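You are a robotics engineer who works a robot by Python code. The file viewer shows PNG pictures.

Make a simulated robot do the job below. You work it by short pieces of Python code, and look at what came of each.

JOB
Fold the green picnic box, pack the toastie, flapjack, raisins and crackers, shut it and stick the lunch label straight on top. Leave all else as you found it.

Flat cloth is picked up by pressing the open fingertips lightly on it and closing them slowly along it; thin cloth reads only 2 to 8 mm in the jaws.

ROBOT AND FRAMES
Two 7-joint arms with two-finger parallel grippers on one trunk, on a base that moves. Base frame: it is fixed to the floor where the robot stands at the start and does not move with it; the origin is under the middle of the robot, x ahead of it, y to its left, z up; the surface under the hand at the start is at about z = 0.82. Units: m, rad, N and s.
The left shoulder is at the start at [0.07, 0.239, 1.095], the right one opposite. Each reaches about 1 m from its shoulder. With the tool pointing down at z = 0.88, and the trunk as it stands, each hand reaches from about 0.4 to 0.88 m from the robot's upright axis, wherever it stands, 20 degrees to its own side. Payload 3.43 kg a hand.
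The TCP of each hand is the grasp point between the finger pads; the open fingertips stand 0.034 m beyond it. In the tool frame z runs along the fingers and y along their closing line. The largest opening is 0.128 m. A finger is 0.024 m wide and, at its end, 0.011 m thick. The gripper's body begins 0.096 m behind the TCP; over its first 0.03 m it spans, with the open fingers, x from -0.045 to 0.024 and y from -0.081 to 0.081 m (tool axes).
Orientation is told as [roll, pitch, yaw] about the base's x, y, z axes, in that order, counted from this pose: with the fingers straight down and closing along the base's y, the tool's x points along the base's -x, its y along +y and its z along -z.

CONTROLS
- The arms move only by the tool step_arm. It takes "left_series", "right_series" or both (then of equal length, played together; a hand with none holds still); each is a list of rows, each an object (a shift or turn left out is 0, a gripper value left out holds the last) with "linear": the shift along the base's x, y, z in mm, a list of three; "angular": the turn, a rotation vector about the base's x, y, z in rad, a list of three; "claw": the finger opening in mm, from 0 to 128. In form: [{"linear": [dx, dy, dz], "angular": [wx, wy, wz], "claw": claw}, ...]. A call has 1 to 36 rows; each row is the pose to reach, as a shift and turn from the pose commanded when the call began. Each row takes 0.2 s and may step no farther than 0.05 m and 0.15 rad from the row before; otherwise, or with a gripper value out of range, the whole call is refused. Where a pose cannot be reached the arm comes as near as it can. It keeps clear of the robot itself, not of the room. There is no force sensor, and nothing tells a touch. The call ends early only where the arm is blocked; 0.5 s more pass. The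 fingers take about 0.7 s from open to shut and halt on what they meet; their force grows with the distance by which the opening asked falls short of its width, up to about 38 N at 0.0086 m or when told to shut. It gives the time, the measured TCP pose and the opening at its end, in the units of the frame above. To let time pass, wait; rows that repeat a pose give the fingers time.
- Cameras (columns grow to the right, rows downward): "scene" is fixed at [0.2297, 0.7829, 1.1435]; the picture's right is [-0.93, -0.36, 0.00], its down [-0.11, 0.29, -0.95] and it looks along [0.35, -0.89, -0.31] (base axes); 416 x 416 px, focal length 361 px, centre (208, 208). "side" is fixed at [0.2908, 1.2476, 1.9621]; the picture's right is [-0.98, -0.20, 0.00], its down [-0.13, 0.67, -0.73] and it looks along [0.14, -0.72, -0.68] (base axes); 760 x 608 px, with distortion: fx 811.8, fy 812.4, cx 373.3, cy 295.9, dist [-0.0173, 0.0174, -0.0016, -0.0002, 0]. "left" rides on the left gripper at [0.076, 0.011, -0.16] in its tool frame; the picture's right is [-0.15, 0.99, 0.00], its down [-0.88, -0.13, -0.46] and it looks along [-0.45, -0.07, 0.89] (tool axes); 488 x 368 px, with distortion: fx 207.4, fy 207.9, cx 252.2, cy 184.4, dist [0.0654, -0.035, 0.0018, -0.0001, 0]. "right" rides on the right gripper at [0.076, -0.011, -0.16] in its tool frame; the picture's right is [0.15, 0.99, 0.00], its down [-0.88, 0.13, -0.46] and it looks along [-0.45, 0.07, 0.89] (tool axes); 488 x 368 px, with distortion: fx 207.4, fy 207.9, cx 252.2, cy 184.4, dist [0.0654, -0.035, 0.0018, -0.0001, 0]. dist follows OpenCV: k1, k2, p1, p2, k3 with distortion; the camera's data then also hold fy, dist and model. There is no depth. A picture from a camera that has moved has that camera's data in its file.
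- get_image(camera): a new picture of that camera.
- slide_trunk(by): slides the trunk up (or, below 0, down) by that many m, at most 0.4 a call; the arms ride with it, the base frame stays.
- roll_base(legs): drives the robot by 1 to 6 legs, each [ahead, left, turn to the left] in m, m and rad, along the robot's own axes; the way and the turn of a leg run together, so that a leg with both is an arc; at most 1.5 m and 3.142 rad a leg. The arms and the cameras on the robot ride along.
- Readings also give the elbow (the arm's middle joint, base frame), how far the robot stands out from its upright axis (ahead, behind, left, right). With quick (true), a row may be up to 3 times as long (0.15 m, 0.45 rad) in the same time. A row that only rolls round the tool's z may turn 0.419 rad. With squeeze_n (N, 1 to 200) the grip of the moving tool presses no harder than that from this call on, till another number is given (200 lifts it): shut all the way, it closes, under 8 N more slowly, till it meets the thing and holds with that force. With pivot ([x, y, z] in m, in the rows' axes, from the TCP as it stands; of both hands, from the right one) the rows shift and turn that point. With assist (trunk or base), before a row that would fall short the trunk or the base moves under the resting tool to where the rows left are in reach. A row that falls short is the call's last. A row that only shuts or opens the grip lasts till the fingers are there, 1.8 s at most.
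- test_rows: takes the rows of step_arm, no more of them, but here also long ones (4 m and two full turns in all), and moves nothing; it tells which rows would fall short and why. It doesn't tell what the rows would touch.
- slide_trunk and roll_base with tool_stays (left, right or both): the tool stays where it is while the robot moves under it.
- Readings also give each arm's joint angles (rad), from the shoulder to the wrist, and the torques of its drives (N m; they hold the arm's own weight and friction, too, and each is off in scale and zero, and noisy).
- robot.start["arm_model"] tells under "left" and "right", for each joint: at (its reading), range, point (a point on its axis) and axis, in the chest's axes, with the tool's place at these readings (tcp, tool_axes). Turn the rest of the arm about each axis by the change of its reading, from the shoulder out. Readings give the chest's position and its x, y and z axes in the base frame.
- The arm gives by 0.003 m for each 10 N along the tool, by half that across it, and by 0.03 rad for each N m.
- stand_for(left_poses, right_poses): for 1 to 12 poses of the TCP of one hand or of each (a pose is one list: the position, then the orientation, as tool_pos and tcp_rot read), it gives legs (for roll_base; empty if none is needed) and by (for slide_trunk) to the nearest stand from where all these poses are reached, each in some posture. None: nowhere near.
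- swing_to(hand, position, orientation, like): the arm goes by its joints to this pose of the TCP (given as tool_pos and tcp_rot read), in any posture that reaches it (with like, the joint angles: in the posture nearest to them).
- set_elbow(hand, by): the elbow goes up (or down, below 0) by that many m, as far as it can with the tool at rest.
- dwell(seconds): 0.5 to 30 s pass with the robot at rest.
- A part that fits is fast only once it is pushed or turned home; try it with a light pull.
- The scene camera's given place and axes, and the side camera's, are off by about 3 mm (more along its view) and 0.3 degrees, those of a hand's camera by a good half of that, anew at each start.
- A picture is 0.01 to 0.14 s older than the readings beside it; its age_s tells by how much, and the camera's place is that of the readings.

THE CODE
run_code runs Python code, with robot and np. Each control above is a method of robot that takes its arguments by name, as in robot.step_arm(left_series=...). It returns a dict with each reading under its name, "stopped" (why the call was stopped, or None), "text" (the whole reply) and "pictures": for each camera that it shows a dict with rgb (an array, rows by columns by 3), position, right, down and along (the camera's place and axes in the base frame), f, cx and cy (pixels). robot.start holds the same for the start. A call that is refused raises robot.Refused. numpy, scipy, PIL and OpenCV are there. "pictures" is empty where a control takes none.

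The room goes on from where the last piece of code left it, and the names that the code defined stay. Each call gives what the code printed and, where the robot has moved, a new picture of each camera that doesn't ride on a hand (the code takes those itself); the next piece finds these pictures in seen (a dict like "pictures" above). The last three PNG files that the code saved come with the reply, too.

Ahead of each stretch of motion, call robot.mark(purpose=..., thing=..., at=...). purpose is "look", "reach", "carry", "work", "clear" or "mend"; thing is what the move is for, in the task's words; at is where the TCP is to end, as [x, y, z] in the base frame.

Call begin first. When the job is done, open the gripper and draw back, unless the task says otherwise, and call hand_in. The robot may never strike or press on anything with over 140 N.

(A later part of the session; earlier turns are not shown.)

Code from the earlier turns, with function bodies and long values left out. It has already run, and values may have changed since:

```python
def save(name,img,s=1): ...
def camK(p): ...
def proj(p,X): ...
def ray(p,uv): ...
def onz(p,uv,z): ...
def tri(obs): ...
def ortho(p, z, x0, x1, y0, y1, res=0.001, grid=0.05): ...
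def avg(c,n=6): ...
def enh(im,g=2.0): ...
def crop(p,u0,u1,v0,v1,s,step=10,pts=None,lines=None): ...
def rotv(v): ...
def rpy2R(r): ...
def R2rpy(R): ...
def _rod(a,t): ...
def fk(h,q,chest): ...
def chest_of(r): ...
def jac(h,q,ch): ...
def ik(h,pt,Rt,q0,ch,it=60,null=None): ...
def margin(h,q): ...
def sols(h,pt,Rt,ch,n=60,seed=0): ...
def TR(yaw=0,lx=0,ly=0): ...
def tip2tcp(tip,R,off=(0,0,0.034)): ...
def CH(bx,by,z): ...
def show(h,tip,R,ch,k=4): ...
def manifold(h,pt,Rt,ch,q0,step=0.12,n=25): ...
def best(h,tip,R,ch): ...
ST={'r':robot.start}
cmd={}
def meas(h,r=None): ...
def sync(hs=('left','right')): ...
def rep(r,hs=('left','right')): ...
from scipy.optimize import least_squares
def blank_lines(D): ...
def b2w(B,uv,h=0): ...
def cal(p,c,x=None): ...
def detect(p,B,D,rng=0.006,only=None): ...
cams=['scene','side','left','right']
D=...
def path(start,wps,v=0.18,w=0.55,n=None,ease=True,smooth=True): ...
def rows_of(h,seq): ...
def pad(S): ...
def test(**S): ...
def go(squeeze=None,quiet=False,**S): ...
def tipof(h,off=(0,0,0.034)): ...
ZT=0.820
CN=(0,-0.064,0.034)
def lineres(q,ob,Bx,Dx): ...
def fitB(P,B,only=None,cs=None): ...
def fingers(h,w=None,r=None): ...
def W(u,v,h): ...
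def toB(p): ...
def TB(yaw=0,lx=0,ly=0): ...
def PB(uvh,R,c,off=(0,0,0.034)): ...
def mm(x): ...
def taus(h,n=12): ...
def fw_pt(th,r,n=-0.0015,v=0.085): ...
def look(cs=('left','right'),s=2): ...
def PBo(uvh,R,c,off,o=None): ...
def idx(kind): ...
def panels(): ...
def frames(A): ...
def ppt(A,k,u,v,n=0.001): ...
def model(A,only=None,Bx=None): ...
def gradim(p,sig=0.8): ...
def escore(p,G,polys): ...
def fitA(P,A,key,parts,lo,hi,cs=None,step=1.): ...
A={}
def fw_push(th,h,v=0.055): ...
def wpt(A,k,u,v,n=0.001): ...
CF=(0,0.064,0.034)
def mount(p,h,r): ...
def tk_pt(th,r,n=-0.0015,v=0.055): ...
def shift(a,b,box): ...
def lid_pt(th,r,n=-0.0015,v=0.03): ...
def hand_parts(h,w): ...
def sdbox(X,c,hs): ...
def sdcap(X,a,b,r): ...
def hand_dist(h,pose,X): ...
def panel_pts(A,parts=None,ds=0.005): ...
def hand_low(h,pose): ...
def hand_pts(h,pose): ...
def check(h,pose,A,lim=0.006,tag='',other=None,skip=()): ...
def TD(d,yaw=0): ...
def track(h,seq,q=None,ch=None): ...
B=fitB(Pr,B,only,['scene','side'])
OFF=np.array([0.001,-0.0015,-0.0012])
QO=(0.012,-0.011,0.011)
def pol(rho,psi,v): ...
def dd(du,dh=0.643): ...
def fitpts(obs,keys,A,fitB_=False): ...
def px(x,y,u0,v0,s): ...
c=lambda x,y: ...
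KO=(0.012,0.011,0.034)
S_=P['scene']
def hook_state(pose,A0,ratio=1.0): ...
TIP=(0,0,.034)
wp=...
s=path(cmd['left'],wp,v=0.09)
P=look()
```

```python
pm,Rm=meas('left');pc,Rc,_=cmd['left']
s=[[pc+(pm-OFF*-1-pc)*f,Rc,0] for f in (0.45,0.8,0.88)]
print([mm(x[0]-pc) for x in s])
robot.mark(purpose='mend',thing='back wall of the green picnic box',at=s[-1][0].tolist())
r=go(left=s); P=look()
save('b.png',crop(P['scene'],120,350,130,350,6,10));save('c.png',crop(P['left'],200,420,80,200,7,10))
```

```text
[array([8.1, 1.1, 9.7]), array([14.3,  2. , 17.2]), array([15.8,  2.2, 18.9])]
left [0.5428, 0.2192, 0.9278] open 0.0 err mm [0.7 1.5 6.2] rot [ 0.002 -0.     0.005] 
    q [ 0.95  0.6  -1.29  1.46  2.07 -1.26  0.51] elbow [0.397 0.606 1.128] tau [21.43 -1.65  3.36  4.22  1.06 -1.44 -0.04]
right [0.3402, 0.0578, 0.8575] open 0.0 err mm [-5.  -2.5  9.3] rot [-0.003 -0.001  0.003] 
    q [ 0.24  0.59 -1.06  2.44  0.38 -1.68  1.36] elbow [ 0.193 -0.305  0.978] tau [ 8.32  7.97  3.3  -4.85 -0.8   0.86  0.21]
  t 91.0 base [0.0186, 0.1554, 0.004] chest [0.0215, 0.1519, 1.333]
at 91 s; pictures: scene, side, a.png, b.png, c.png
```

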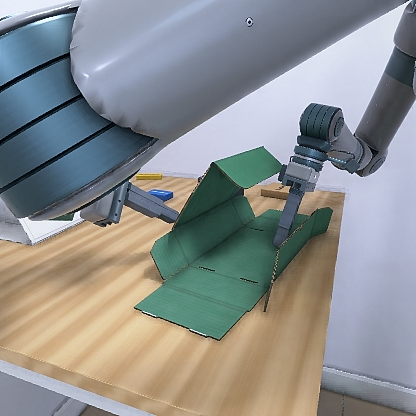

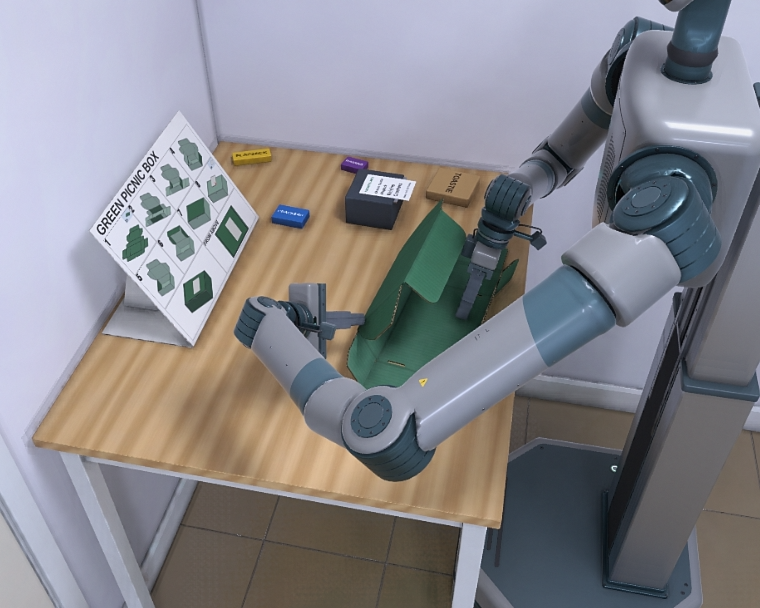

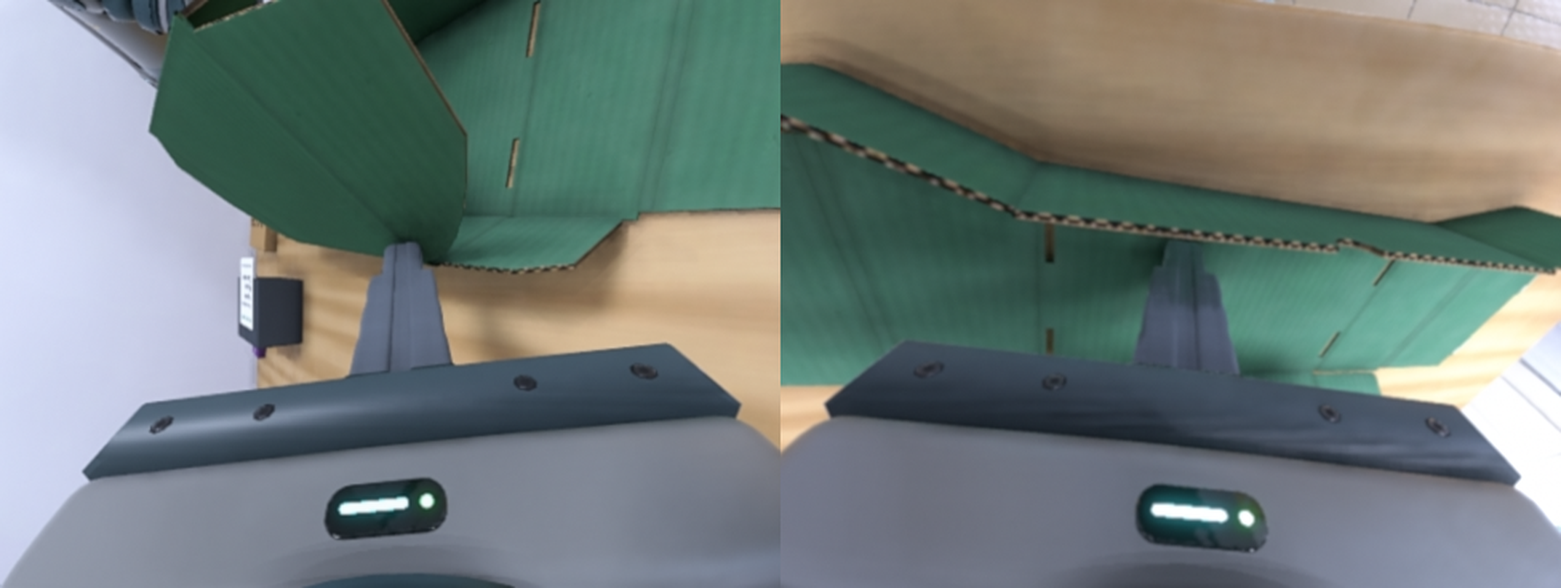

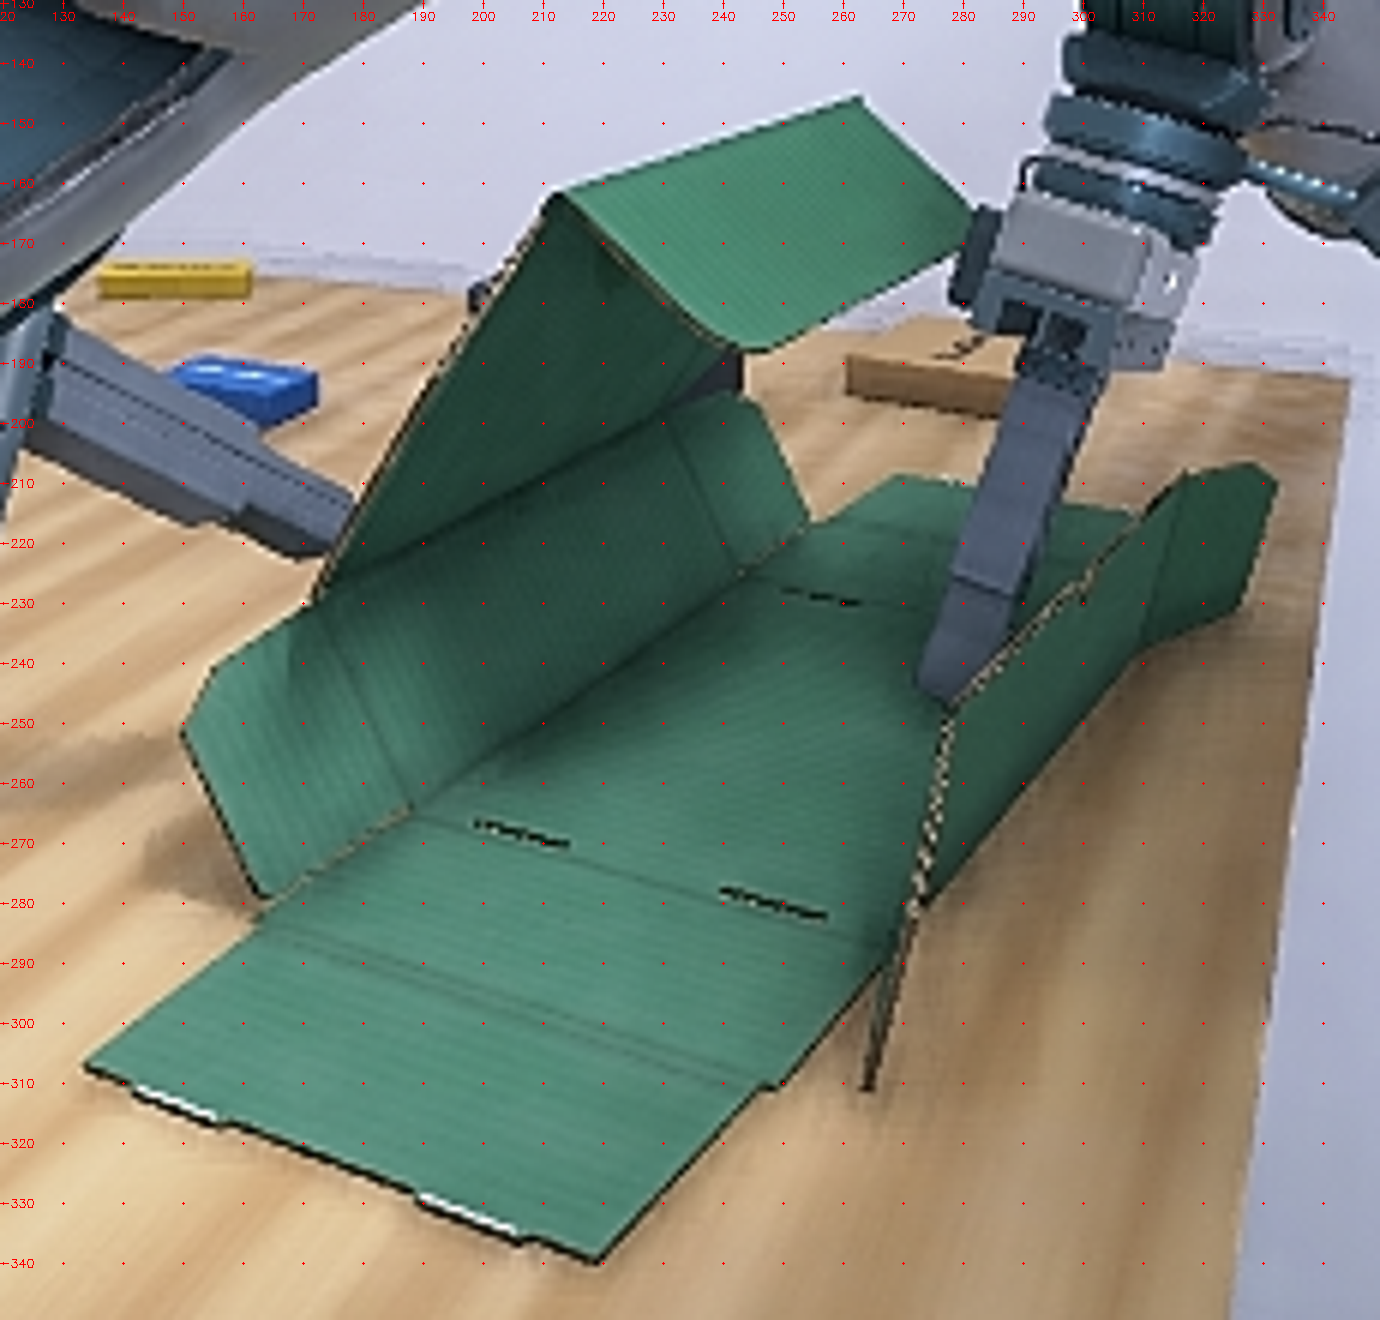

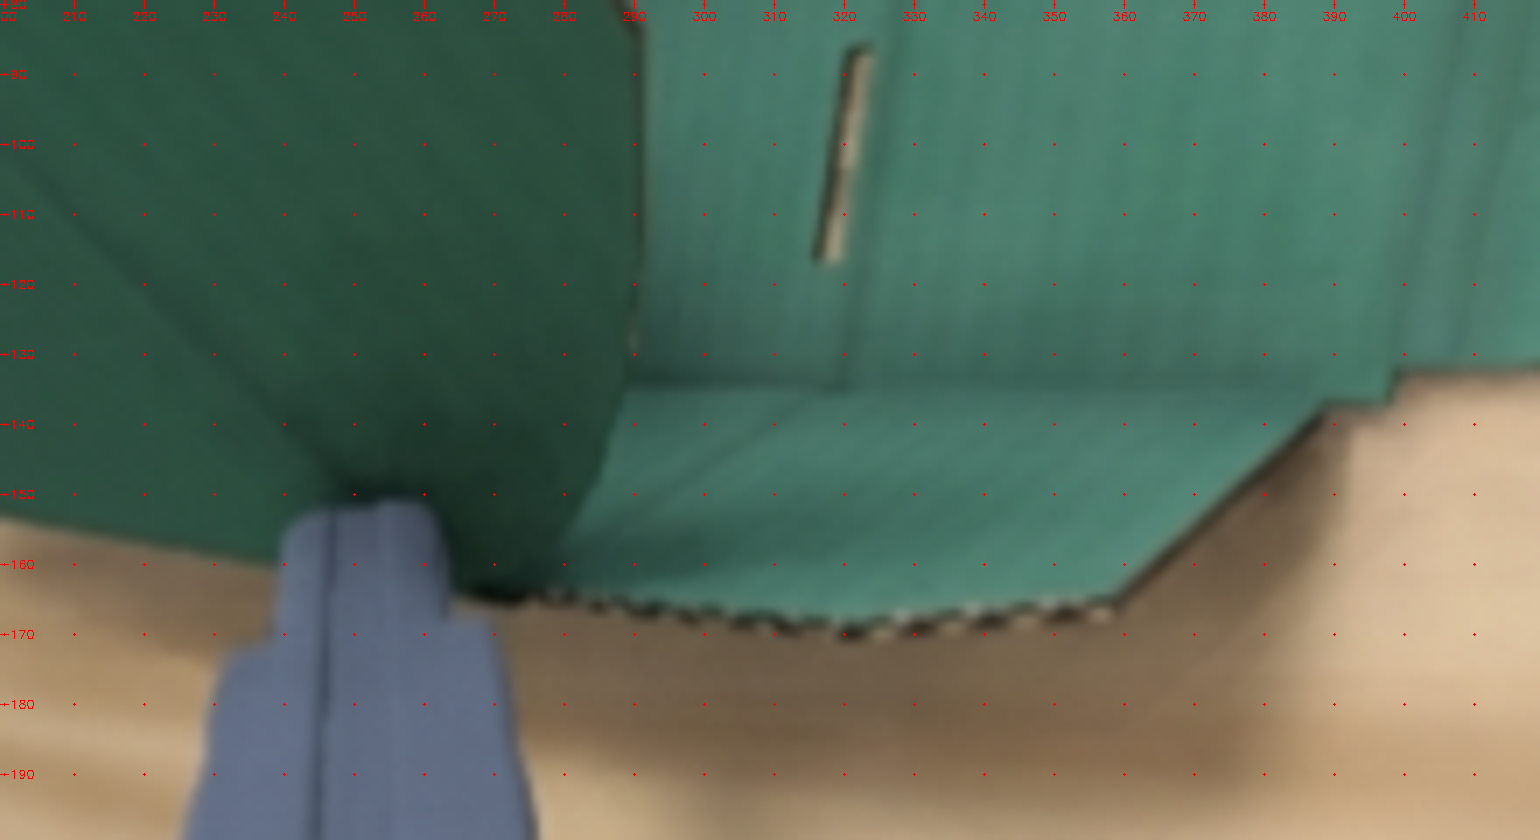

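```python
def fitall(obs,keys,A,moveB=True):
    global B
    def f(x):
        A_={**A,**dict(zip(keys,x[3:]))};Bx=np.r_[x[:3],B[3]] if moveB else B;o=[]
        for p,uv,k,q in obs:
            X=ppt(A_,k,*q);Y=b2w(Bx,X[:2])[0];Y[2]=ZT+X[2];o.append(proj(p,Y)-np.array(uv))
        return np.concatenate(o)
    s=least_squares(f,list(B[:3])+[A.get(k,0) for k in keys],x_scale=[1e-3]*3+[.3]*len(keys));A.update({k:round(float(v),1) for k,v in zip(keys,s.x[3:])})
    if moveB: B=np.r_[s.x[:3],B[3]]
    print(B.round(4).tolist(),{k:A[k] for k in keys},s.fun.round(1))
S_=P['scene'];L_=P['left']
A.update(back=65,lid=58,tuck=73)
fitall([(S_,(133.3,307),'innL',(.076,.288,.003)),(S_,(219,339.3),'innL',(-.076,.288,.003)),(S_,(249.5,310.7),'outL',(-.0815,.2045,.003)),(S_,(268,208.5),'innR',(.076,-.288,.003)),
 (S_,(149.5,251.5),'ebL',(.1415,.2)),(S_,(246,197.5),'ebR',(.1415,-.2)),(S_,(211.5,161.8),'lid',(.3193,.1143)),(S_,(262.5,145.7),'lid',(.3193,-.1143)),(S_,(245,188.3),'tuck',(.386,.104)),(S_,(277.5,247.5),'front',(-.1592,.1227)),(S_,(317,208),'front',(-.1592,-.1227)),
 (L_,(359,165.5),'ebL',(.1415,.2)),(L_,(398.5,137),'outL',(.0815,.2045))],['back','lid','tuck','front'],A)
Pr={c:avg(c,3) for c in cams};B=fitB(Pr,B,idx(['L','R','base']),['scene','left','side'])
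for nm,o in (('K',KO),('K2',(0.012,-0.011,.034)),('K3',(-0.012,0.011,.034))):
    K=toB(tipof('left',o));T=frames(A)['lid'];print(nm,mm(K),'lid frame',mm(T[0].T@(K-T[1])),'rho %.1f psi %.1f'%(1000*np.hypot(K[0]-D['a'],K[2]-.001),np.degrees(np.arctan2(K[2]-.001,K[0]-D['a']))))
print(mm(toB(tipof('right'))), 'd',rotv([0,0,-B[2]])@-meas('left')[1][:,2])
save('b.png',crop(P['scene'],120,350,130,350,5,0,lines=model(A)))
```

```text
[0.3966, 0.1026, -0.153, 0.8225] {'back': 61.4, 'lid': 61.1, 'tuck': 91.9, 'front': 79.8} [-0.9  0.1 -0.4  0.3 -1.7 -0.7  0.3 -0.3  0.1  0.3 -0.9 -0.7  1.   1.2  0.3  0.6 -1.5 -1.1  0.3  0.7 -0.8  0.2 -0.5 -0.5 -0.4 -1.5]
B [0.3937, 0.1032, -0.1602, 0.8225] n 16 rms 0.65
K [104.5 120.4  85.2] lid frame [180.6 120.4   4.9] rho 87.3 psi 74.7
K2 [109.7 106.4 101.3] lid frame [191.4 106.4  -8.2] rho 104.2 psi 74.3
K3 [126.5 118.1  76.1] lid frame [161.  118.1  -8.9] rho 87.5 psi 59.0
[-39.3 -44.3   5.3] d [0.312 0.766 0.562]
at 91 s; pictures: b.png
```

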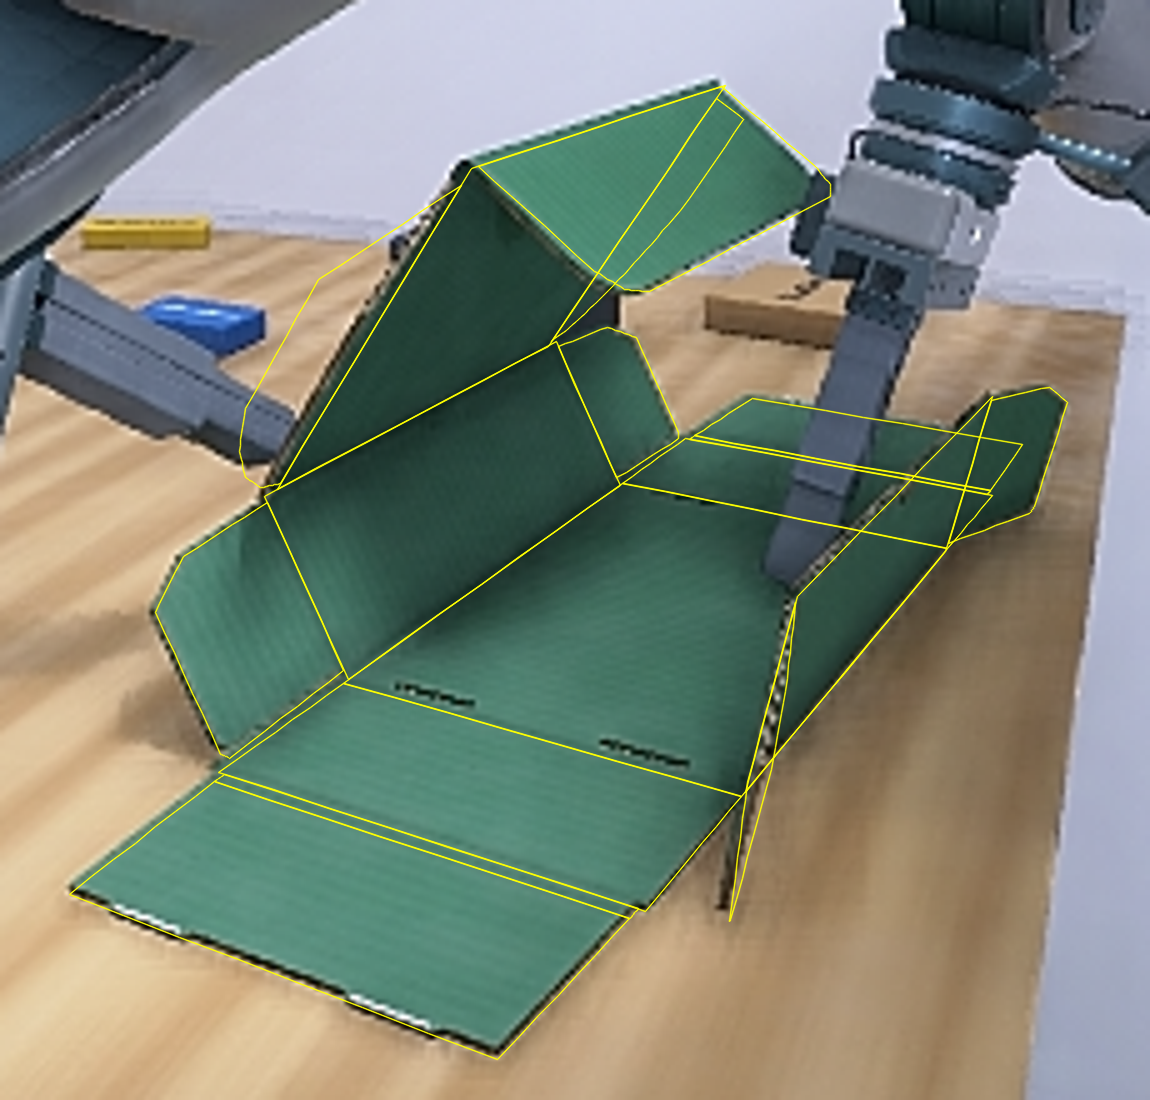

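```python
B=np.array([0.3945,0.103,-0.158,0.8225])
wp=[PBo(pol(rho,psi,vv),dd(du,dh),0,KO) for rho,psi,vv,du,dh in ((0.09,66,0.12,0.32,0.56),(0.102,50,0.12,0.34,0.54),(0.122,33,0.123,0.32,0.5),(0.15,18,0.135,0.25,0.48))]
wp+=[PBo((0.24,0.19,0.04),dd(0.2,0.48),0,TIP),PBo((0.232,0.222,0.052),dd(0.22,0.45),0,TIP)]
s=path(cmd['left'],wp,v=0.09)
sr=path(cmd['right'],[(cmd['right'][0]+[-0.005,-0.002,0],None,0)],n=3)
for q,e,el in track('left',s)[::4]: print(q.round(2),el,round(e,4))
if test(left=s,right=sr):
    robot.mark(purpose='mend',thing='lid of the green picnic box',at=s[-1][0].tolist())
    r=go(left=s,right=sr); P=look(); save('c.png',crop(P['scene'],80,350,100,350,5,10))
```

```text
[ 0.95  0.57 -1.29  1.4   2.08 -1.29  0.43] [0.4   0.597 1.124] 0.0
[ 0.99  0.41 -1.25  0.99  2.14 -1.44  0.19] [0.432 0.531 1.12 ] 0.0
[ 1.    0.3  -1.2   0.63  2.16 -1.51 -0.07] [0.446 0.486 1.119] 0.0
[ 1.01  0.34 -1.18  0.48  2.18 -1.63 -0.22] [0.445 0.505 1.125] 0.0
TEST 14 rows: every row is in reach
left [0.6705, 0.3127, 0.8875] open 0.0 err mm [-1.1  0.6  1.4] rot [ 0.    -0.001 -0.002] 
    q [ 0.99  0.39 -1.14  0.58  2.16 -1.63 -0.17] elbow [0.435 0.525 1.124] tau [33.    2.76  3.58  1.22  0.91 -1.1  -0.08]
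right [0.3399, 0.0578, 0.8575] open 0.0 err mm [-0.3 -0.5  9.3] rot [ 0.    -0.009  0.002] 
    q [ 0.23  0.6  -1.06  2.45  0.36 -1.67  1.36] elbow [ 0.188 -0.303  0.978] tau [-0.85 10.25 -0.81 -3.56  1.01 -0.25  0.27]
  t 94.3 base [0.019, 0.1554, 0.004] chest [0.0226, 0.1518, 1.3339]
at 94 s; pictures: scene, side, a.png, c.png
```

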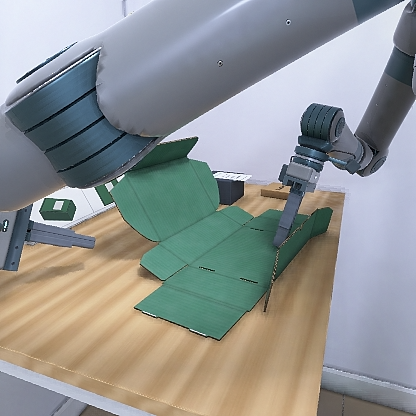

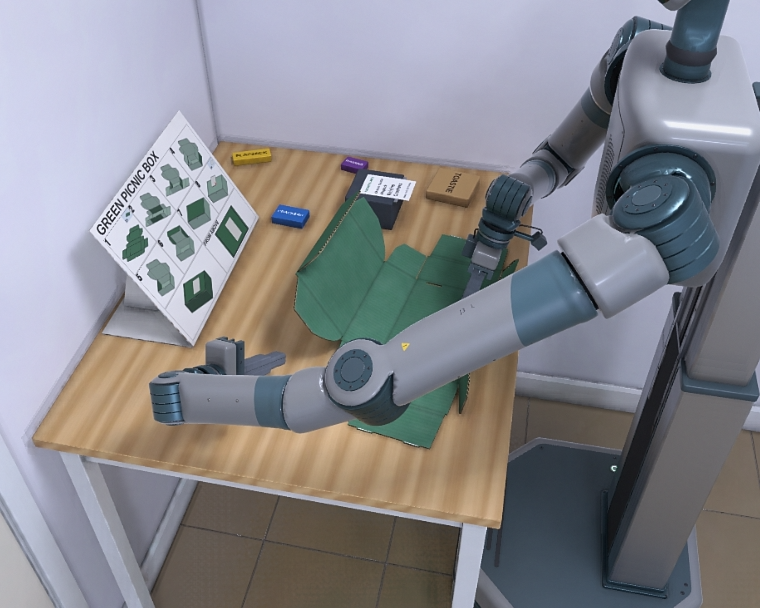

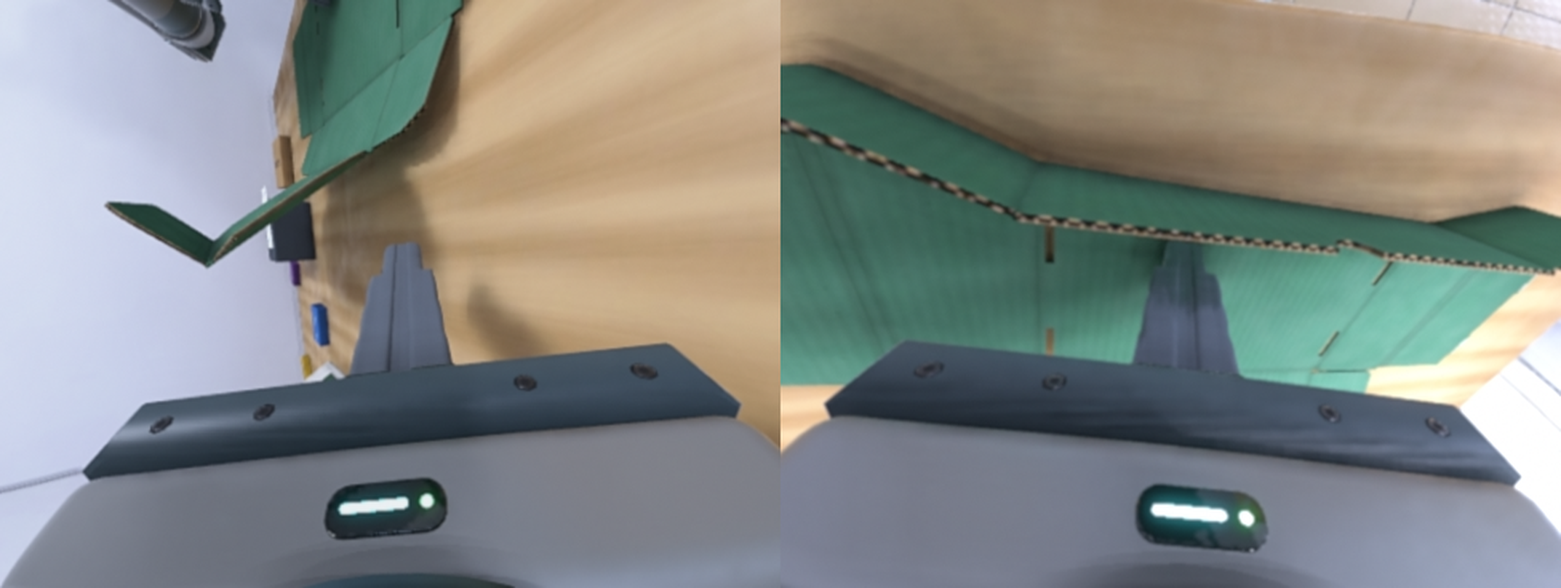

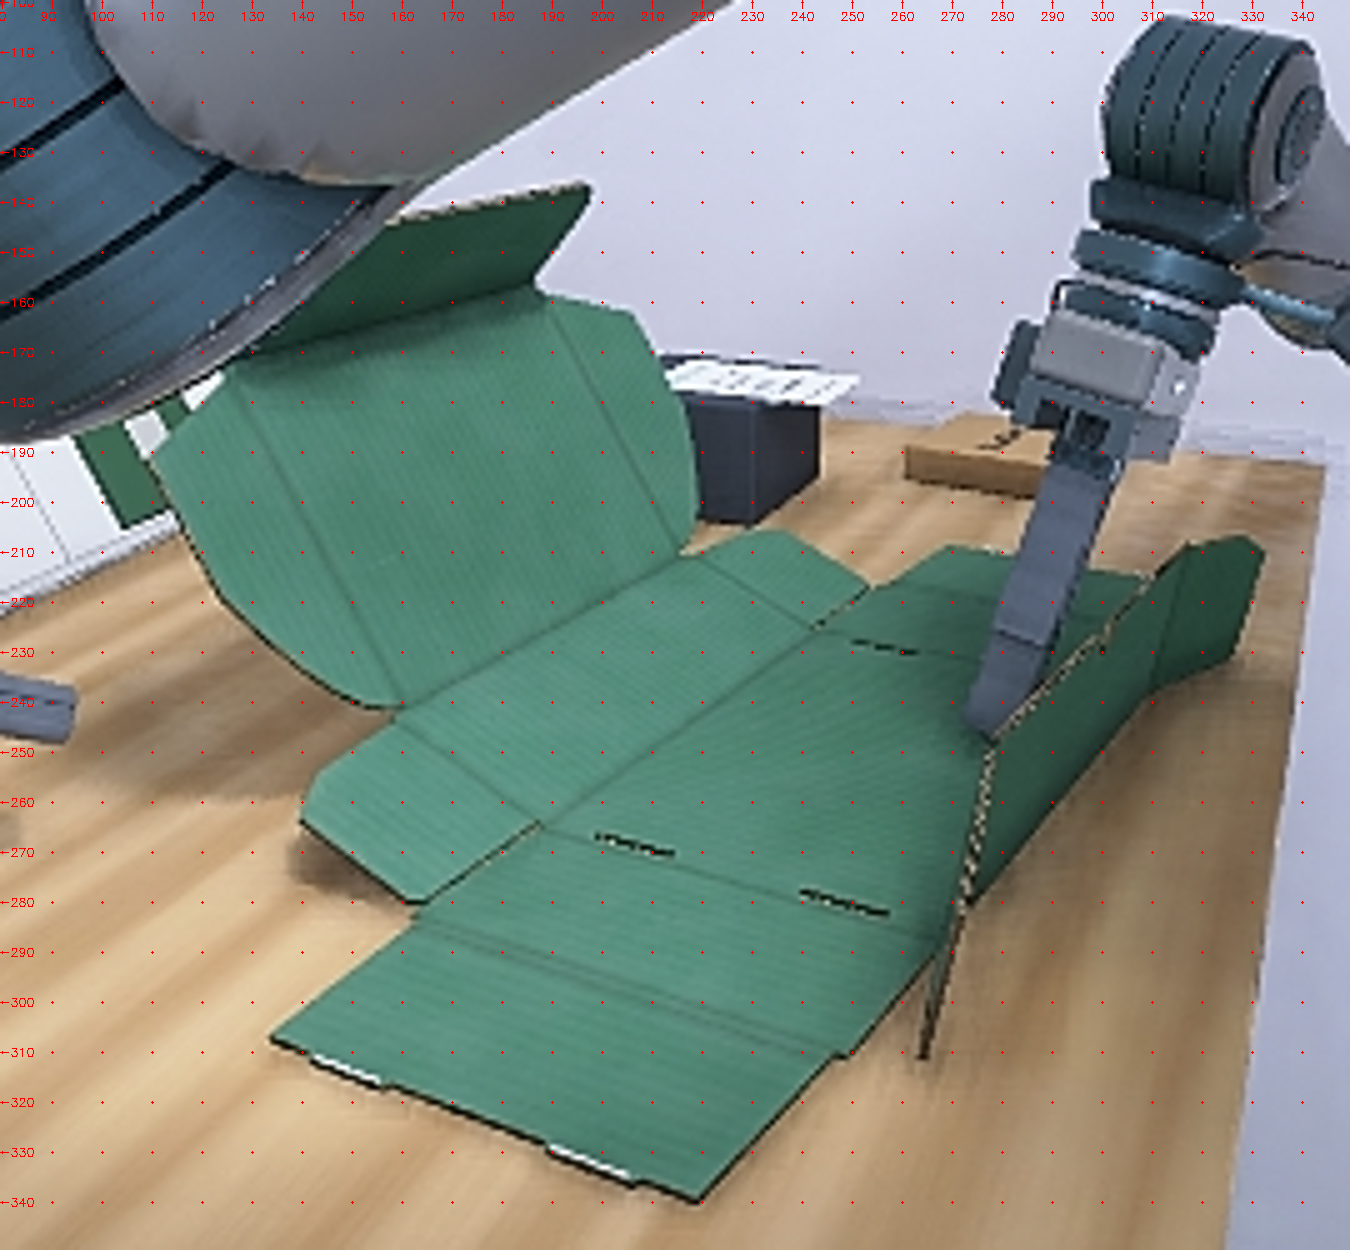

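```python
print(A,B,D)
print(TIP,CN,CF,KO,QO)
P=look()
```

```text
{'front': 79.8, 'efL': -18.0, 'efR': -16.0, 'tuck': 91.9, 'lid': 61.1, 'back': 61.4} [ 0.395  0.103 -0.158  0.823] {'a': np.float64(0.08150044840363126), 'b': np.float64(0.1260691619490886), 'fw': np.float64(0.1591728982205595), 'bw': np.float64(0.15969435432358448), 'lid': np.float64(0.31927015081950366), 'tuck': np.float64(0.3906112217019826), 'eh': np.float64(0.12269729210186396), 'et': np.float64(0.20013345339401145), 'lh': np.float64(0.11434609513878961), 'lt': np.float64(0.18302530182119212), 'r1': 0.2045, 'r2': 0.2105, 'it': np.float64(0.2879246867681286), 'tw': np.float64(0.10952508990485432)}
(0, 0, 0.034) (0, -0.064, 0.034) (0, 0.064, 0.034) (0.012, 0.011, 0.034) (0.012, -0.011, 0.011)
at 94 s; pictures: a.png
```

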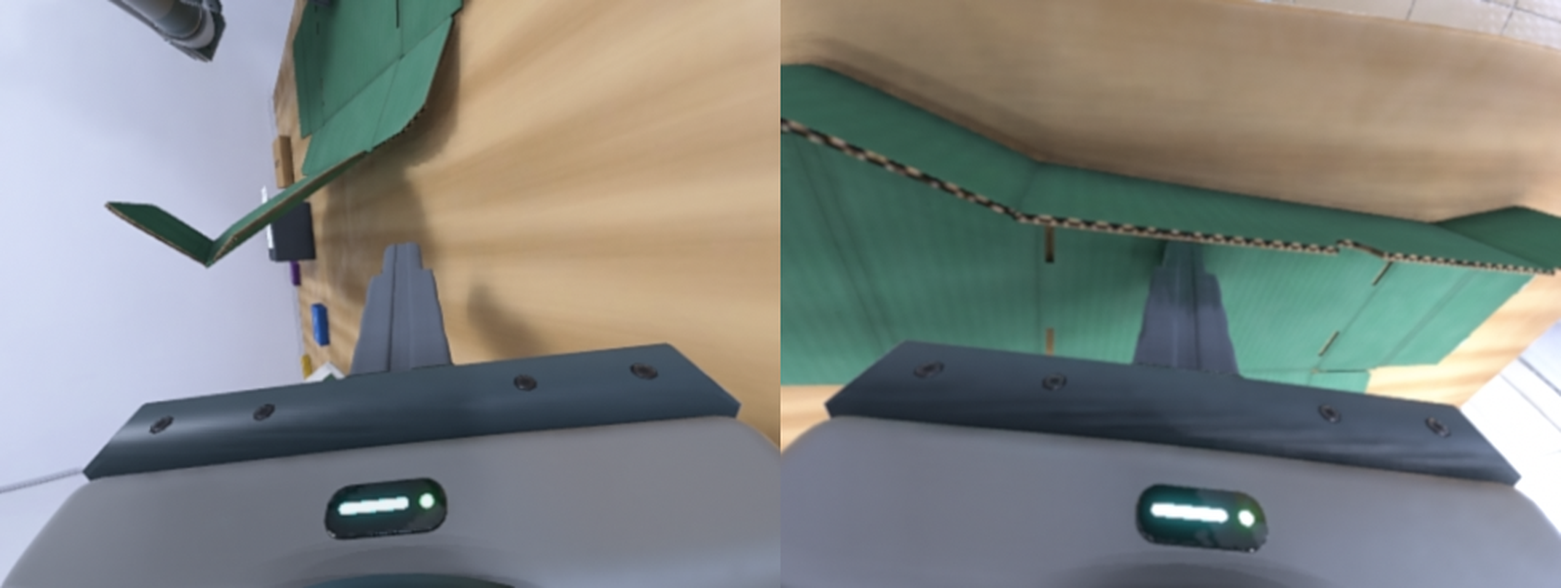

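```python
Sc=P['scene'];Sd=P['side']
obs=[(Sc,(139.5,263.5),'ebL',(.1415,.2)),(Sc,(186.5,156),'lid',(.3193,-.1143)),(Sc,(110,191),'flL',(.288,.183)),(Sc,(206,162),'flR',(.288,-.183)),(Sc,(197,136.5),'tuck',(.388,-.102)),(Sc,(237,206),'ebR',(.1415,-.2))]
A.update(back=32,lid=29,tuck=76)
fitpts(obs,['back','lid','tuck'],A)
save('a.png',np.hstack([crop(Sc,60,340,100,340,3.2,20,lines=model(A)),crop(Sc,60,340,100,340,3.2,0)]))
save('b.png',np.hstack([crop(Sd,180,520,150,450,2.6,20,lines=model(A)),crop(Sd,180,520,150,450,2.6,0)]))
save('c.png',np.hstack([crop(P['left'],0,488,0,368,1.8,0,lines=model(A)),crop(P['right'],0,488,0,368,1.8,0,lines=model(A))]))
```

```text
{'back': 23.2, 'lid': 34.1, 'tuck': 70.3} [ 0.1 -0.2  0.6 -0.8 -3.4  2.2  0.6 -0.2  1.5 -1.5 -0.  -0.2]
at 94 s; pictures: a.png, b.png, c.png
```

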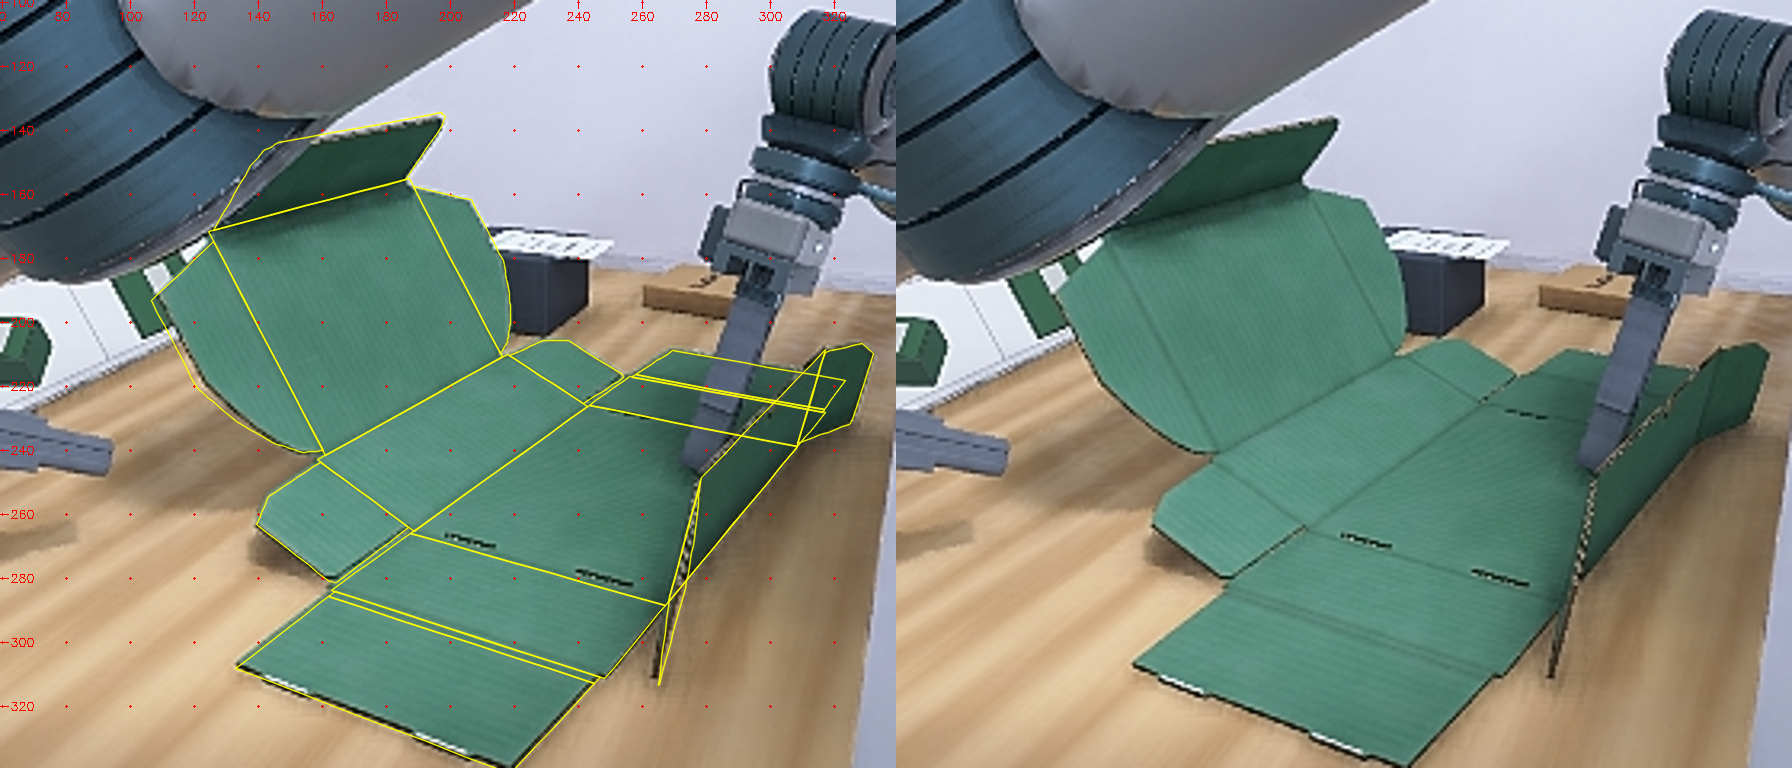

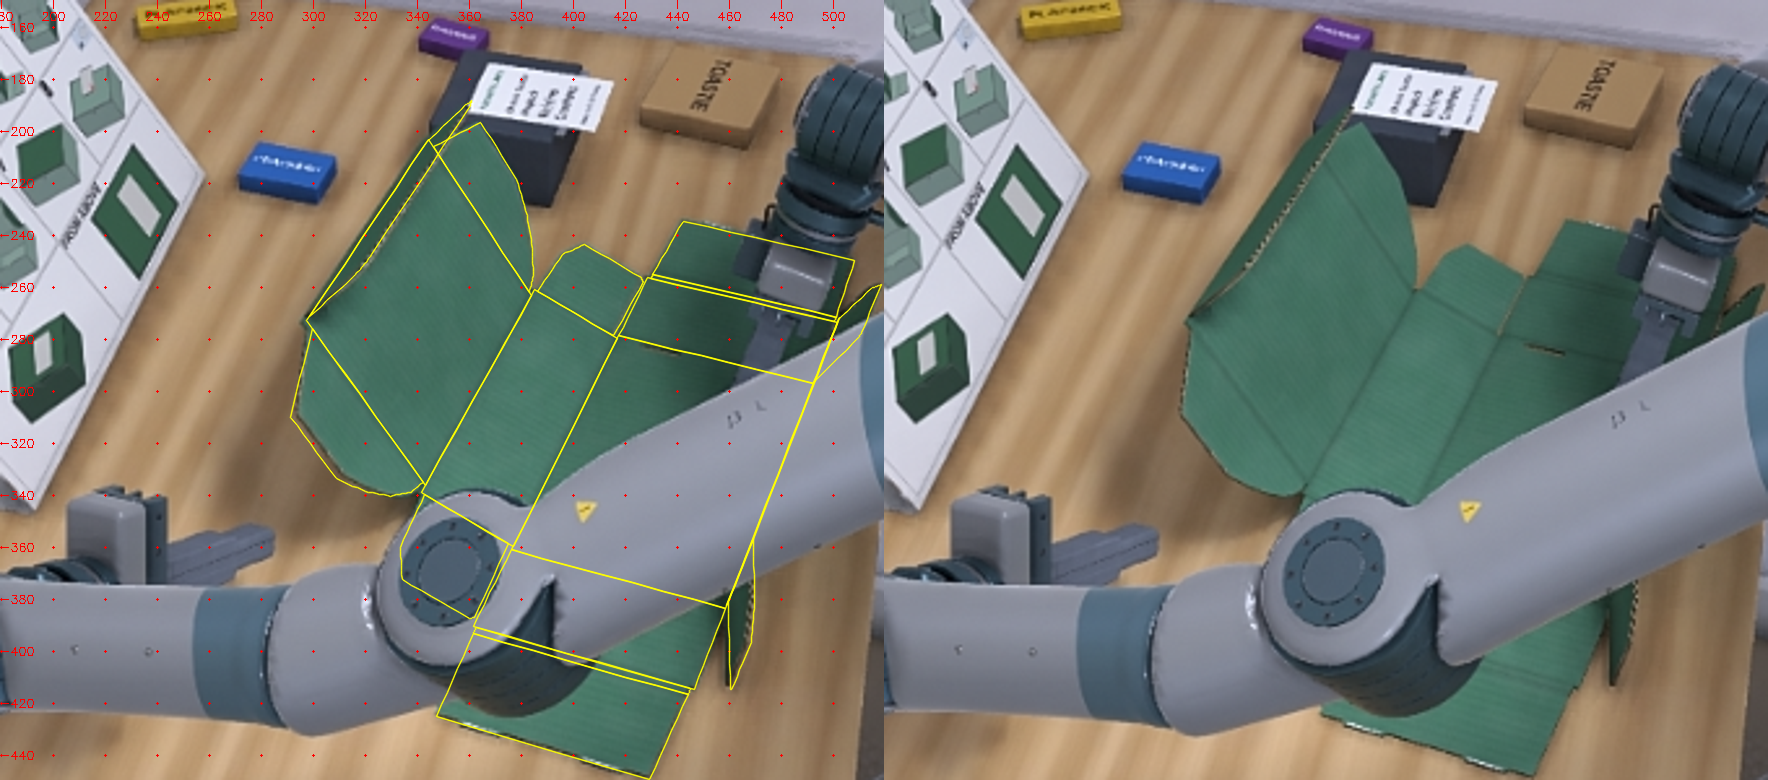

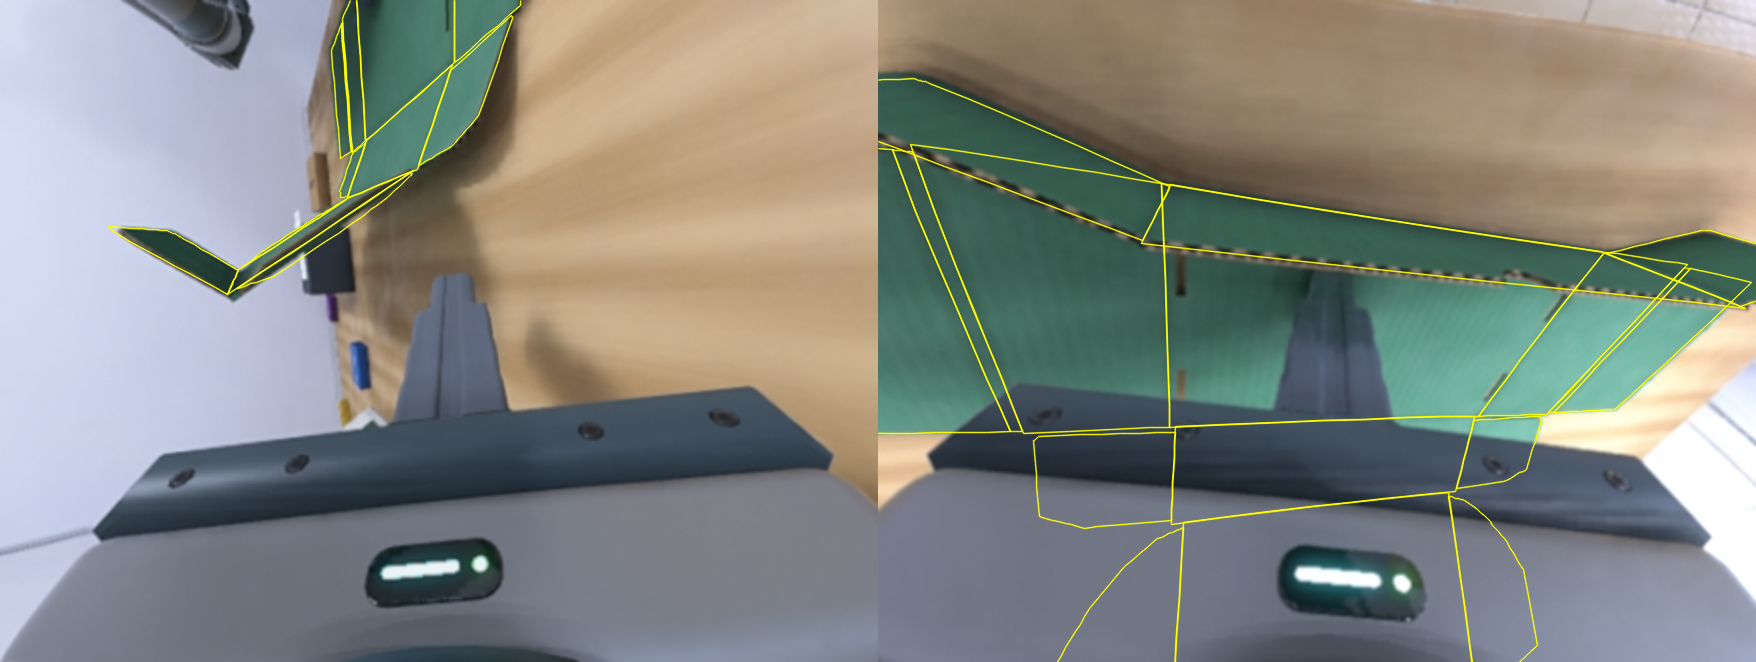

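```python
fitA(P,A,'flL',['flL'],-10,20,('scene','side','left'));fitA(P,A,'flR',['flR'],-10,20,('scene','side'))
Rz=lambda a:rotv([0,0,a])
def lidpose(th,ph,claw,r=0.05,v=0.082,tau=25,n=0.0015,o=None):
    A_={'back':th,'lid':ph-th};Rl=frames(A_)['lid'][0];er,ev,en=Rl.T;t=np.radians(tau)
    z=-(np.cos(t)*ev+np.sin(t)*er);y=-en;R=Rz(B[2])@np.c_[np.cross(y,z),y,z]
    return PBo(ppt(A_,'lid',D['bw']+r,v,n),R,claw,TIP,o)
th0,ph0=A['back'],A['back']+A['lid']
pre=lidpose(th0,ph0,46,r=0.062,v=0.205);g=lidpose(th0,ph0,40)
L1=path(cmd['left'],[pre,g],v=0.16,w=0.6)
for i,x in enumerate(L1): check('left',x,A,tag=str(i),other=cmd['right'])
test(left=L1)
key=[(th0,ph0),(60,70),(90,75),(120,78),(152,85),(120,75),(88,65)]
seq=[lidpose(a_,b_,0) for a_,b_ in key]
for (a_,b_),x in zip(key,seq):
    A_={**A,'back':a_,'lid':b_-a_}
    check('left',x,A_,tag='L %s %s'%(a_,b_),other=cmd['right'],skip=('lid','flL'));check('right',cmd['right'],A_,lim=0.03,tag='   R',skip=('base','front'))
full=L1+path(L1[-1],seq[1:])
for (q,e,el) in track('left',full)[::4]: print(q.round(2),round(e,4),el.round(3),margin('left',q).min().round(2))
test(left=full)
rep(ST['r'])
```

```text
flL 6.0 {'scene': 8.0, 'side': 7.0, 'left': 6.0}
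flR -2.0 {'scene': -1.0, 'side': -2.0}
0 clear
1 clear
2 clear
3 clear
4 clear
5 clear
6 clear
7 clear
8 clear
9 clear
10 clear
11 clear
12 clear
13 clear
14 rail/flL 5.7
TEST 15 rows: every row is in reach
L 23.2 57.3 clear
   R rail/efR 29.2; tip+/table -6.4; fing+/table 26.6; tip-/table -9.2; fing-/table 21.8
L 60 70 clear
   R rail/efR 29.2; tip+/table -6.4; fing+/table 26.6; tip-/table -9.2; fing-/table 21.8
L 90 75 clear
   R rail/efR 29.2; tip+/table -6.4; fing+/table 26.6; tip-/table -9.2; fing-/table 21.8
L 120 78 clear
   R rail/efR 29.2; tip+/table -6.4; fing+/table 26.6; tip-/table -9.2; fing-/table 21.8
L 152 85 clear
   R body/tuck 19.1; wrist/tuck -0.8; rail/efR 29.2; tip+/table -6.4; fing+/table 26.6; tip-/table -9.2; fing-/table 21.8
L 120 75 clear
   R rail/efR 29.2; tip+/table -6.4; fing+/table 26.6; tip-/table -9.2; fing-/table 21.8
L 88 65 clear
   R rail/efR 29.2; tip+/table -6.4; fing+/table 26.6; tip-/table -9.2; fing-/table 21.8
[ 1.    0.37 -1.13  0.53  2.16 -1.65 -0.25] 0.0 [0.44  0.517 1.124] 0.36
[ 0.93  0.46 -1.06  0.75  2.16 -1.6  -0.61] 0.0 [0.418 0.553 1.112] 0.4
[ 0.87  0.49 -0.99  0.87  2.15 -1.6  -1.03] 0.0 [0.399 0.569 1.098] 0.41
[ 0.81  0.47 -0.97  1.03  2.12 -1.49 -1.12] 0.0 [0.387 0.559 1.076] 0.52
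[ 0.74  0.52 -0.97  1.37  2.04 -1.27 -1.03] 0.0 [0.364 0.578 1.064] 0.74
[ 0.52  0.75 -0.95  1.88  1.88 -0.99 -1.06] 0.0 [0.271 0.662 1.055] 0.63
[ 0.66  0.64 -0.97  1.66  2.01 -1.16 -0.94] 0.0 [0.324 0.626 1.063] 0.85
TEST 26 rows: every row is in reach
left [0.6705, 0.3127, 0.8875] open 0.0 err mm [-1.1  0.6  1.4] rot [ 0.    -0.001 -0.002] 
    q [ 0.99  0.39 -1.14  0.58  2.16 -1.63 -0.17] elbow [0.435 0.525 1.124] tau [33.    2.76  3.58  1.22  0.91 -1.1  -0.08]
right [0.3399, 0.0578, 0.8575] open 0.0 err mm [-0.3 -0.5  9.3] rot [ 0.    -0.009  0.002] 
    q [ 0.23  0.6  -1.06  2.45  0.36 -1.67  1.36] elbow [ 0.188 -0.303  0.978] tau [-0.85 10.25 -0.81 -3.56  1.01 -0.25  0.27]
  t 94.3 base [0.019, 0.1554, 0.004] chest [0.0226, 0.1518, 1.3339]
at 94 s; pictures: scene, side
```

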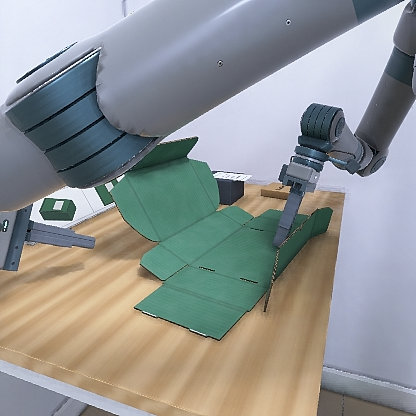

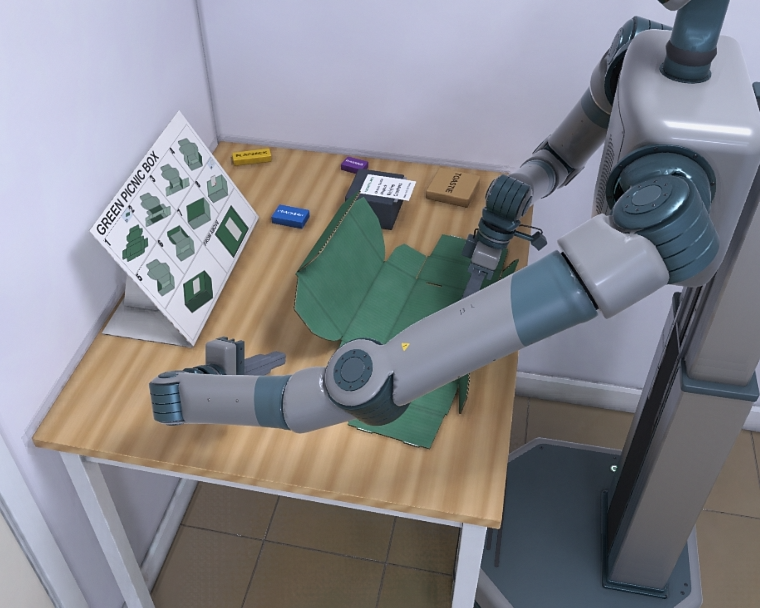

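```python
pre=lidpose(th0,ph0,46,r=0.062,v=0.205);g=lidpose(th0,ph0,34,v=0.083)
L1=path(cmd['left'],[pre,g],v=0.16,w=0.6)
robot.mark(purpose='reach',thing='lid of the green picnic box',at=g[0].tolist())
go(left=L1)
P=look(('left',))
save('a.png',crop(P['left'],100,400,0,260,3.5,0,lines=model(A)+fingers('left')))
save('b.png',crop(P['scene'],60,340,100,340,3.2,0,lines=model(A)+fingers('left')))
```

```text
left [0.5974, 0.1853, 0.9078] open 33.7 err mm [-1.4  0.9  2.8] rot [ 0.001  0.004 -0.   ] 
    q [ 0.79  0.42 -1.    1.13  2.09 -1.37 -1.03] elbow [0.387 0.543 1.065] tau [28.62  2.29  5.88  3.12  0.84 -0.81 -0.19]
right [0.3399, 0.0578, 0.8575] open 0.0 err mm [-0.3 -0.5  9.3] rot [ 0.    -0.009  0.002] 
    q [ 0.23  0.6  -1.06  2.45  0.36 -1.67  1.36] elbow [ 0.188 -0.303  0.978] tau [-0.48 10.78 -0.64 -2.66  1.14 -0.3   0.27]
  t 98.7 base [0.019, 0.1555, 0.004] chest [0.0222, 0.1516, 1.3338]
at 99 s; pictures: scene, side, a.png, b.png
```

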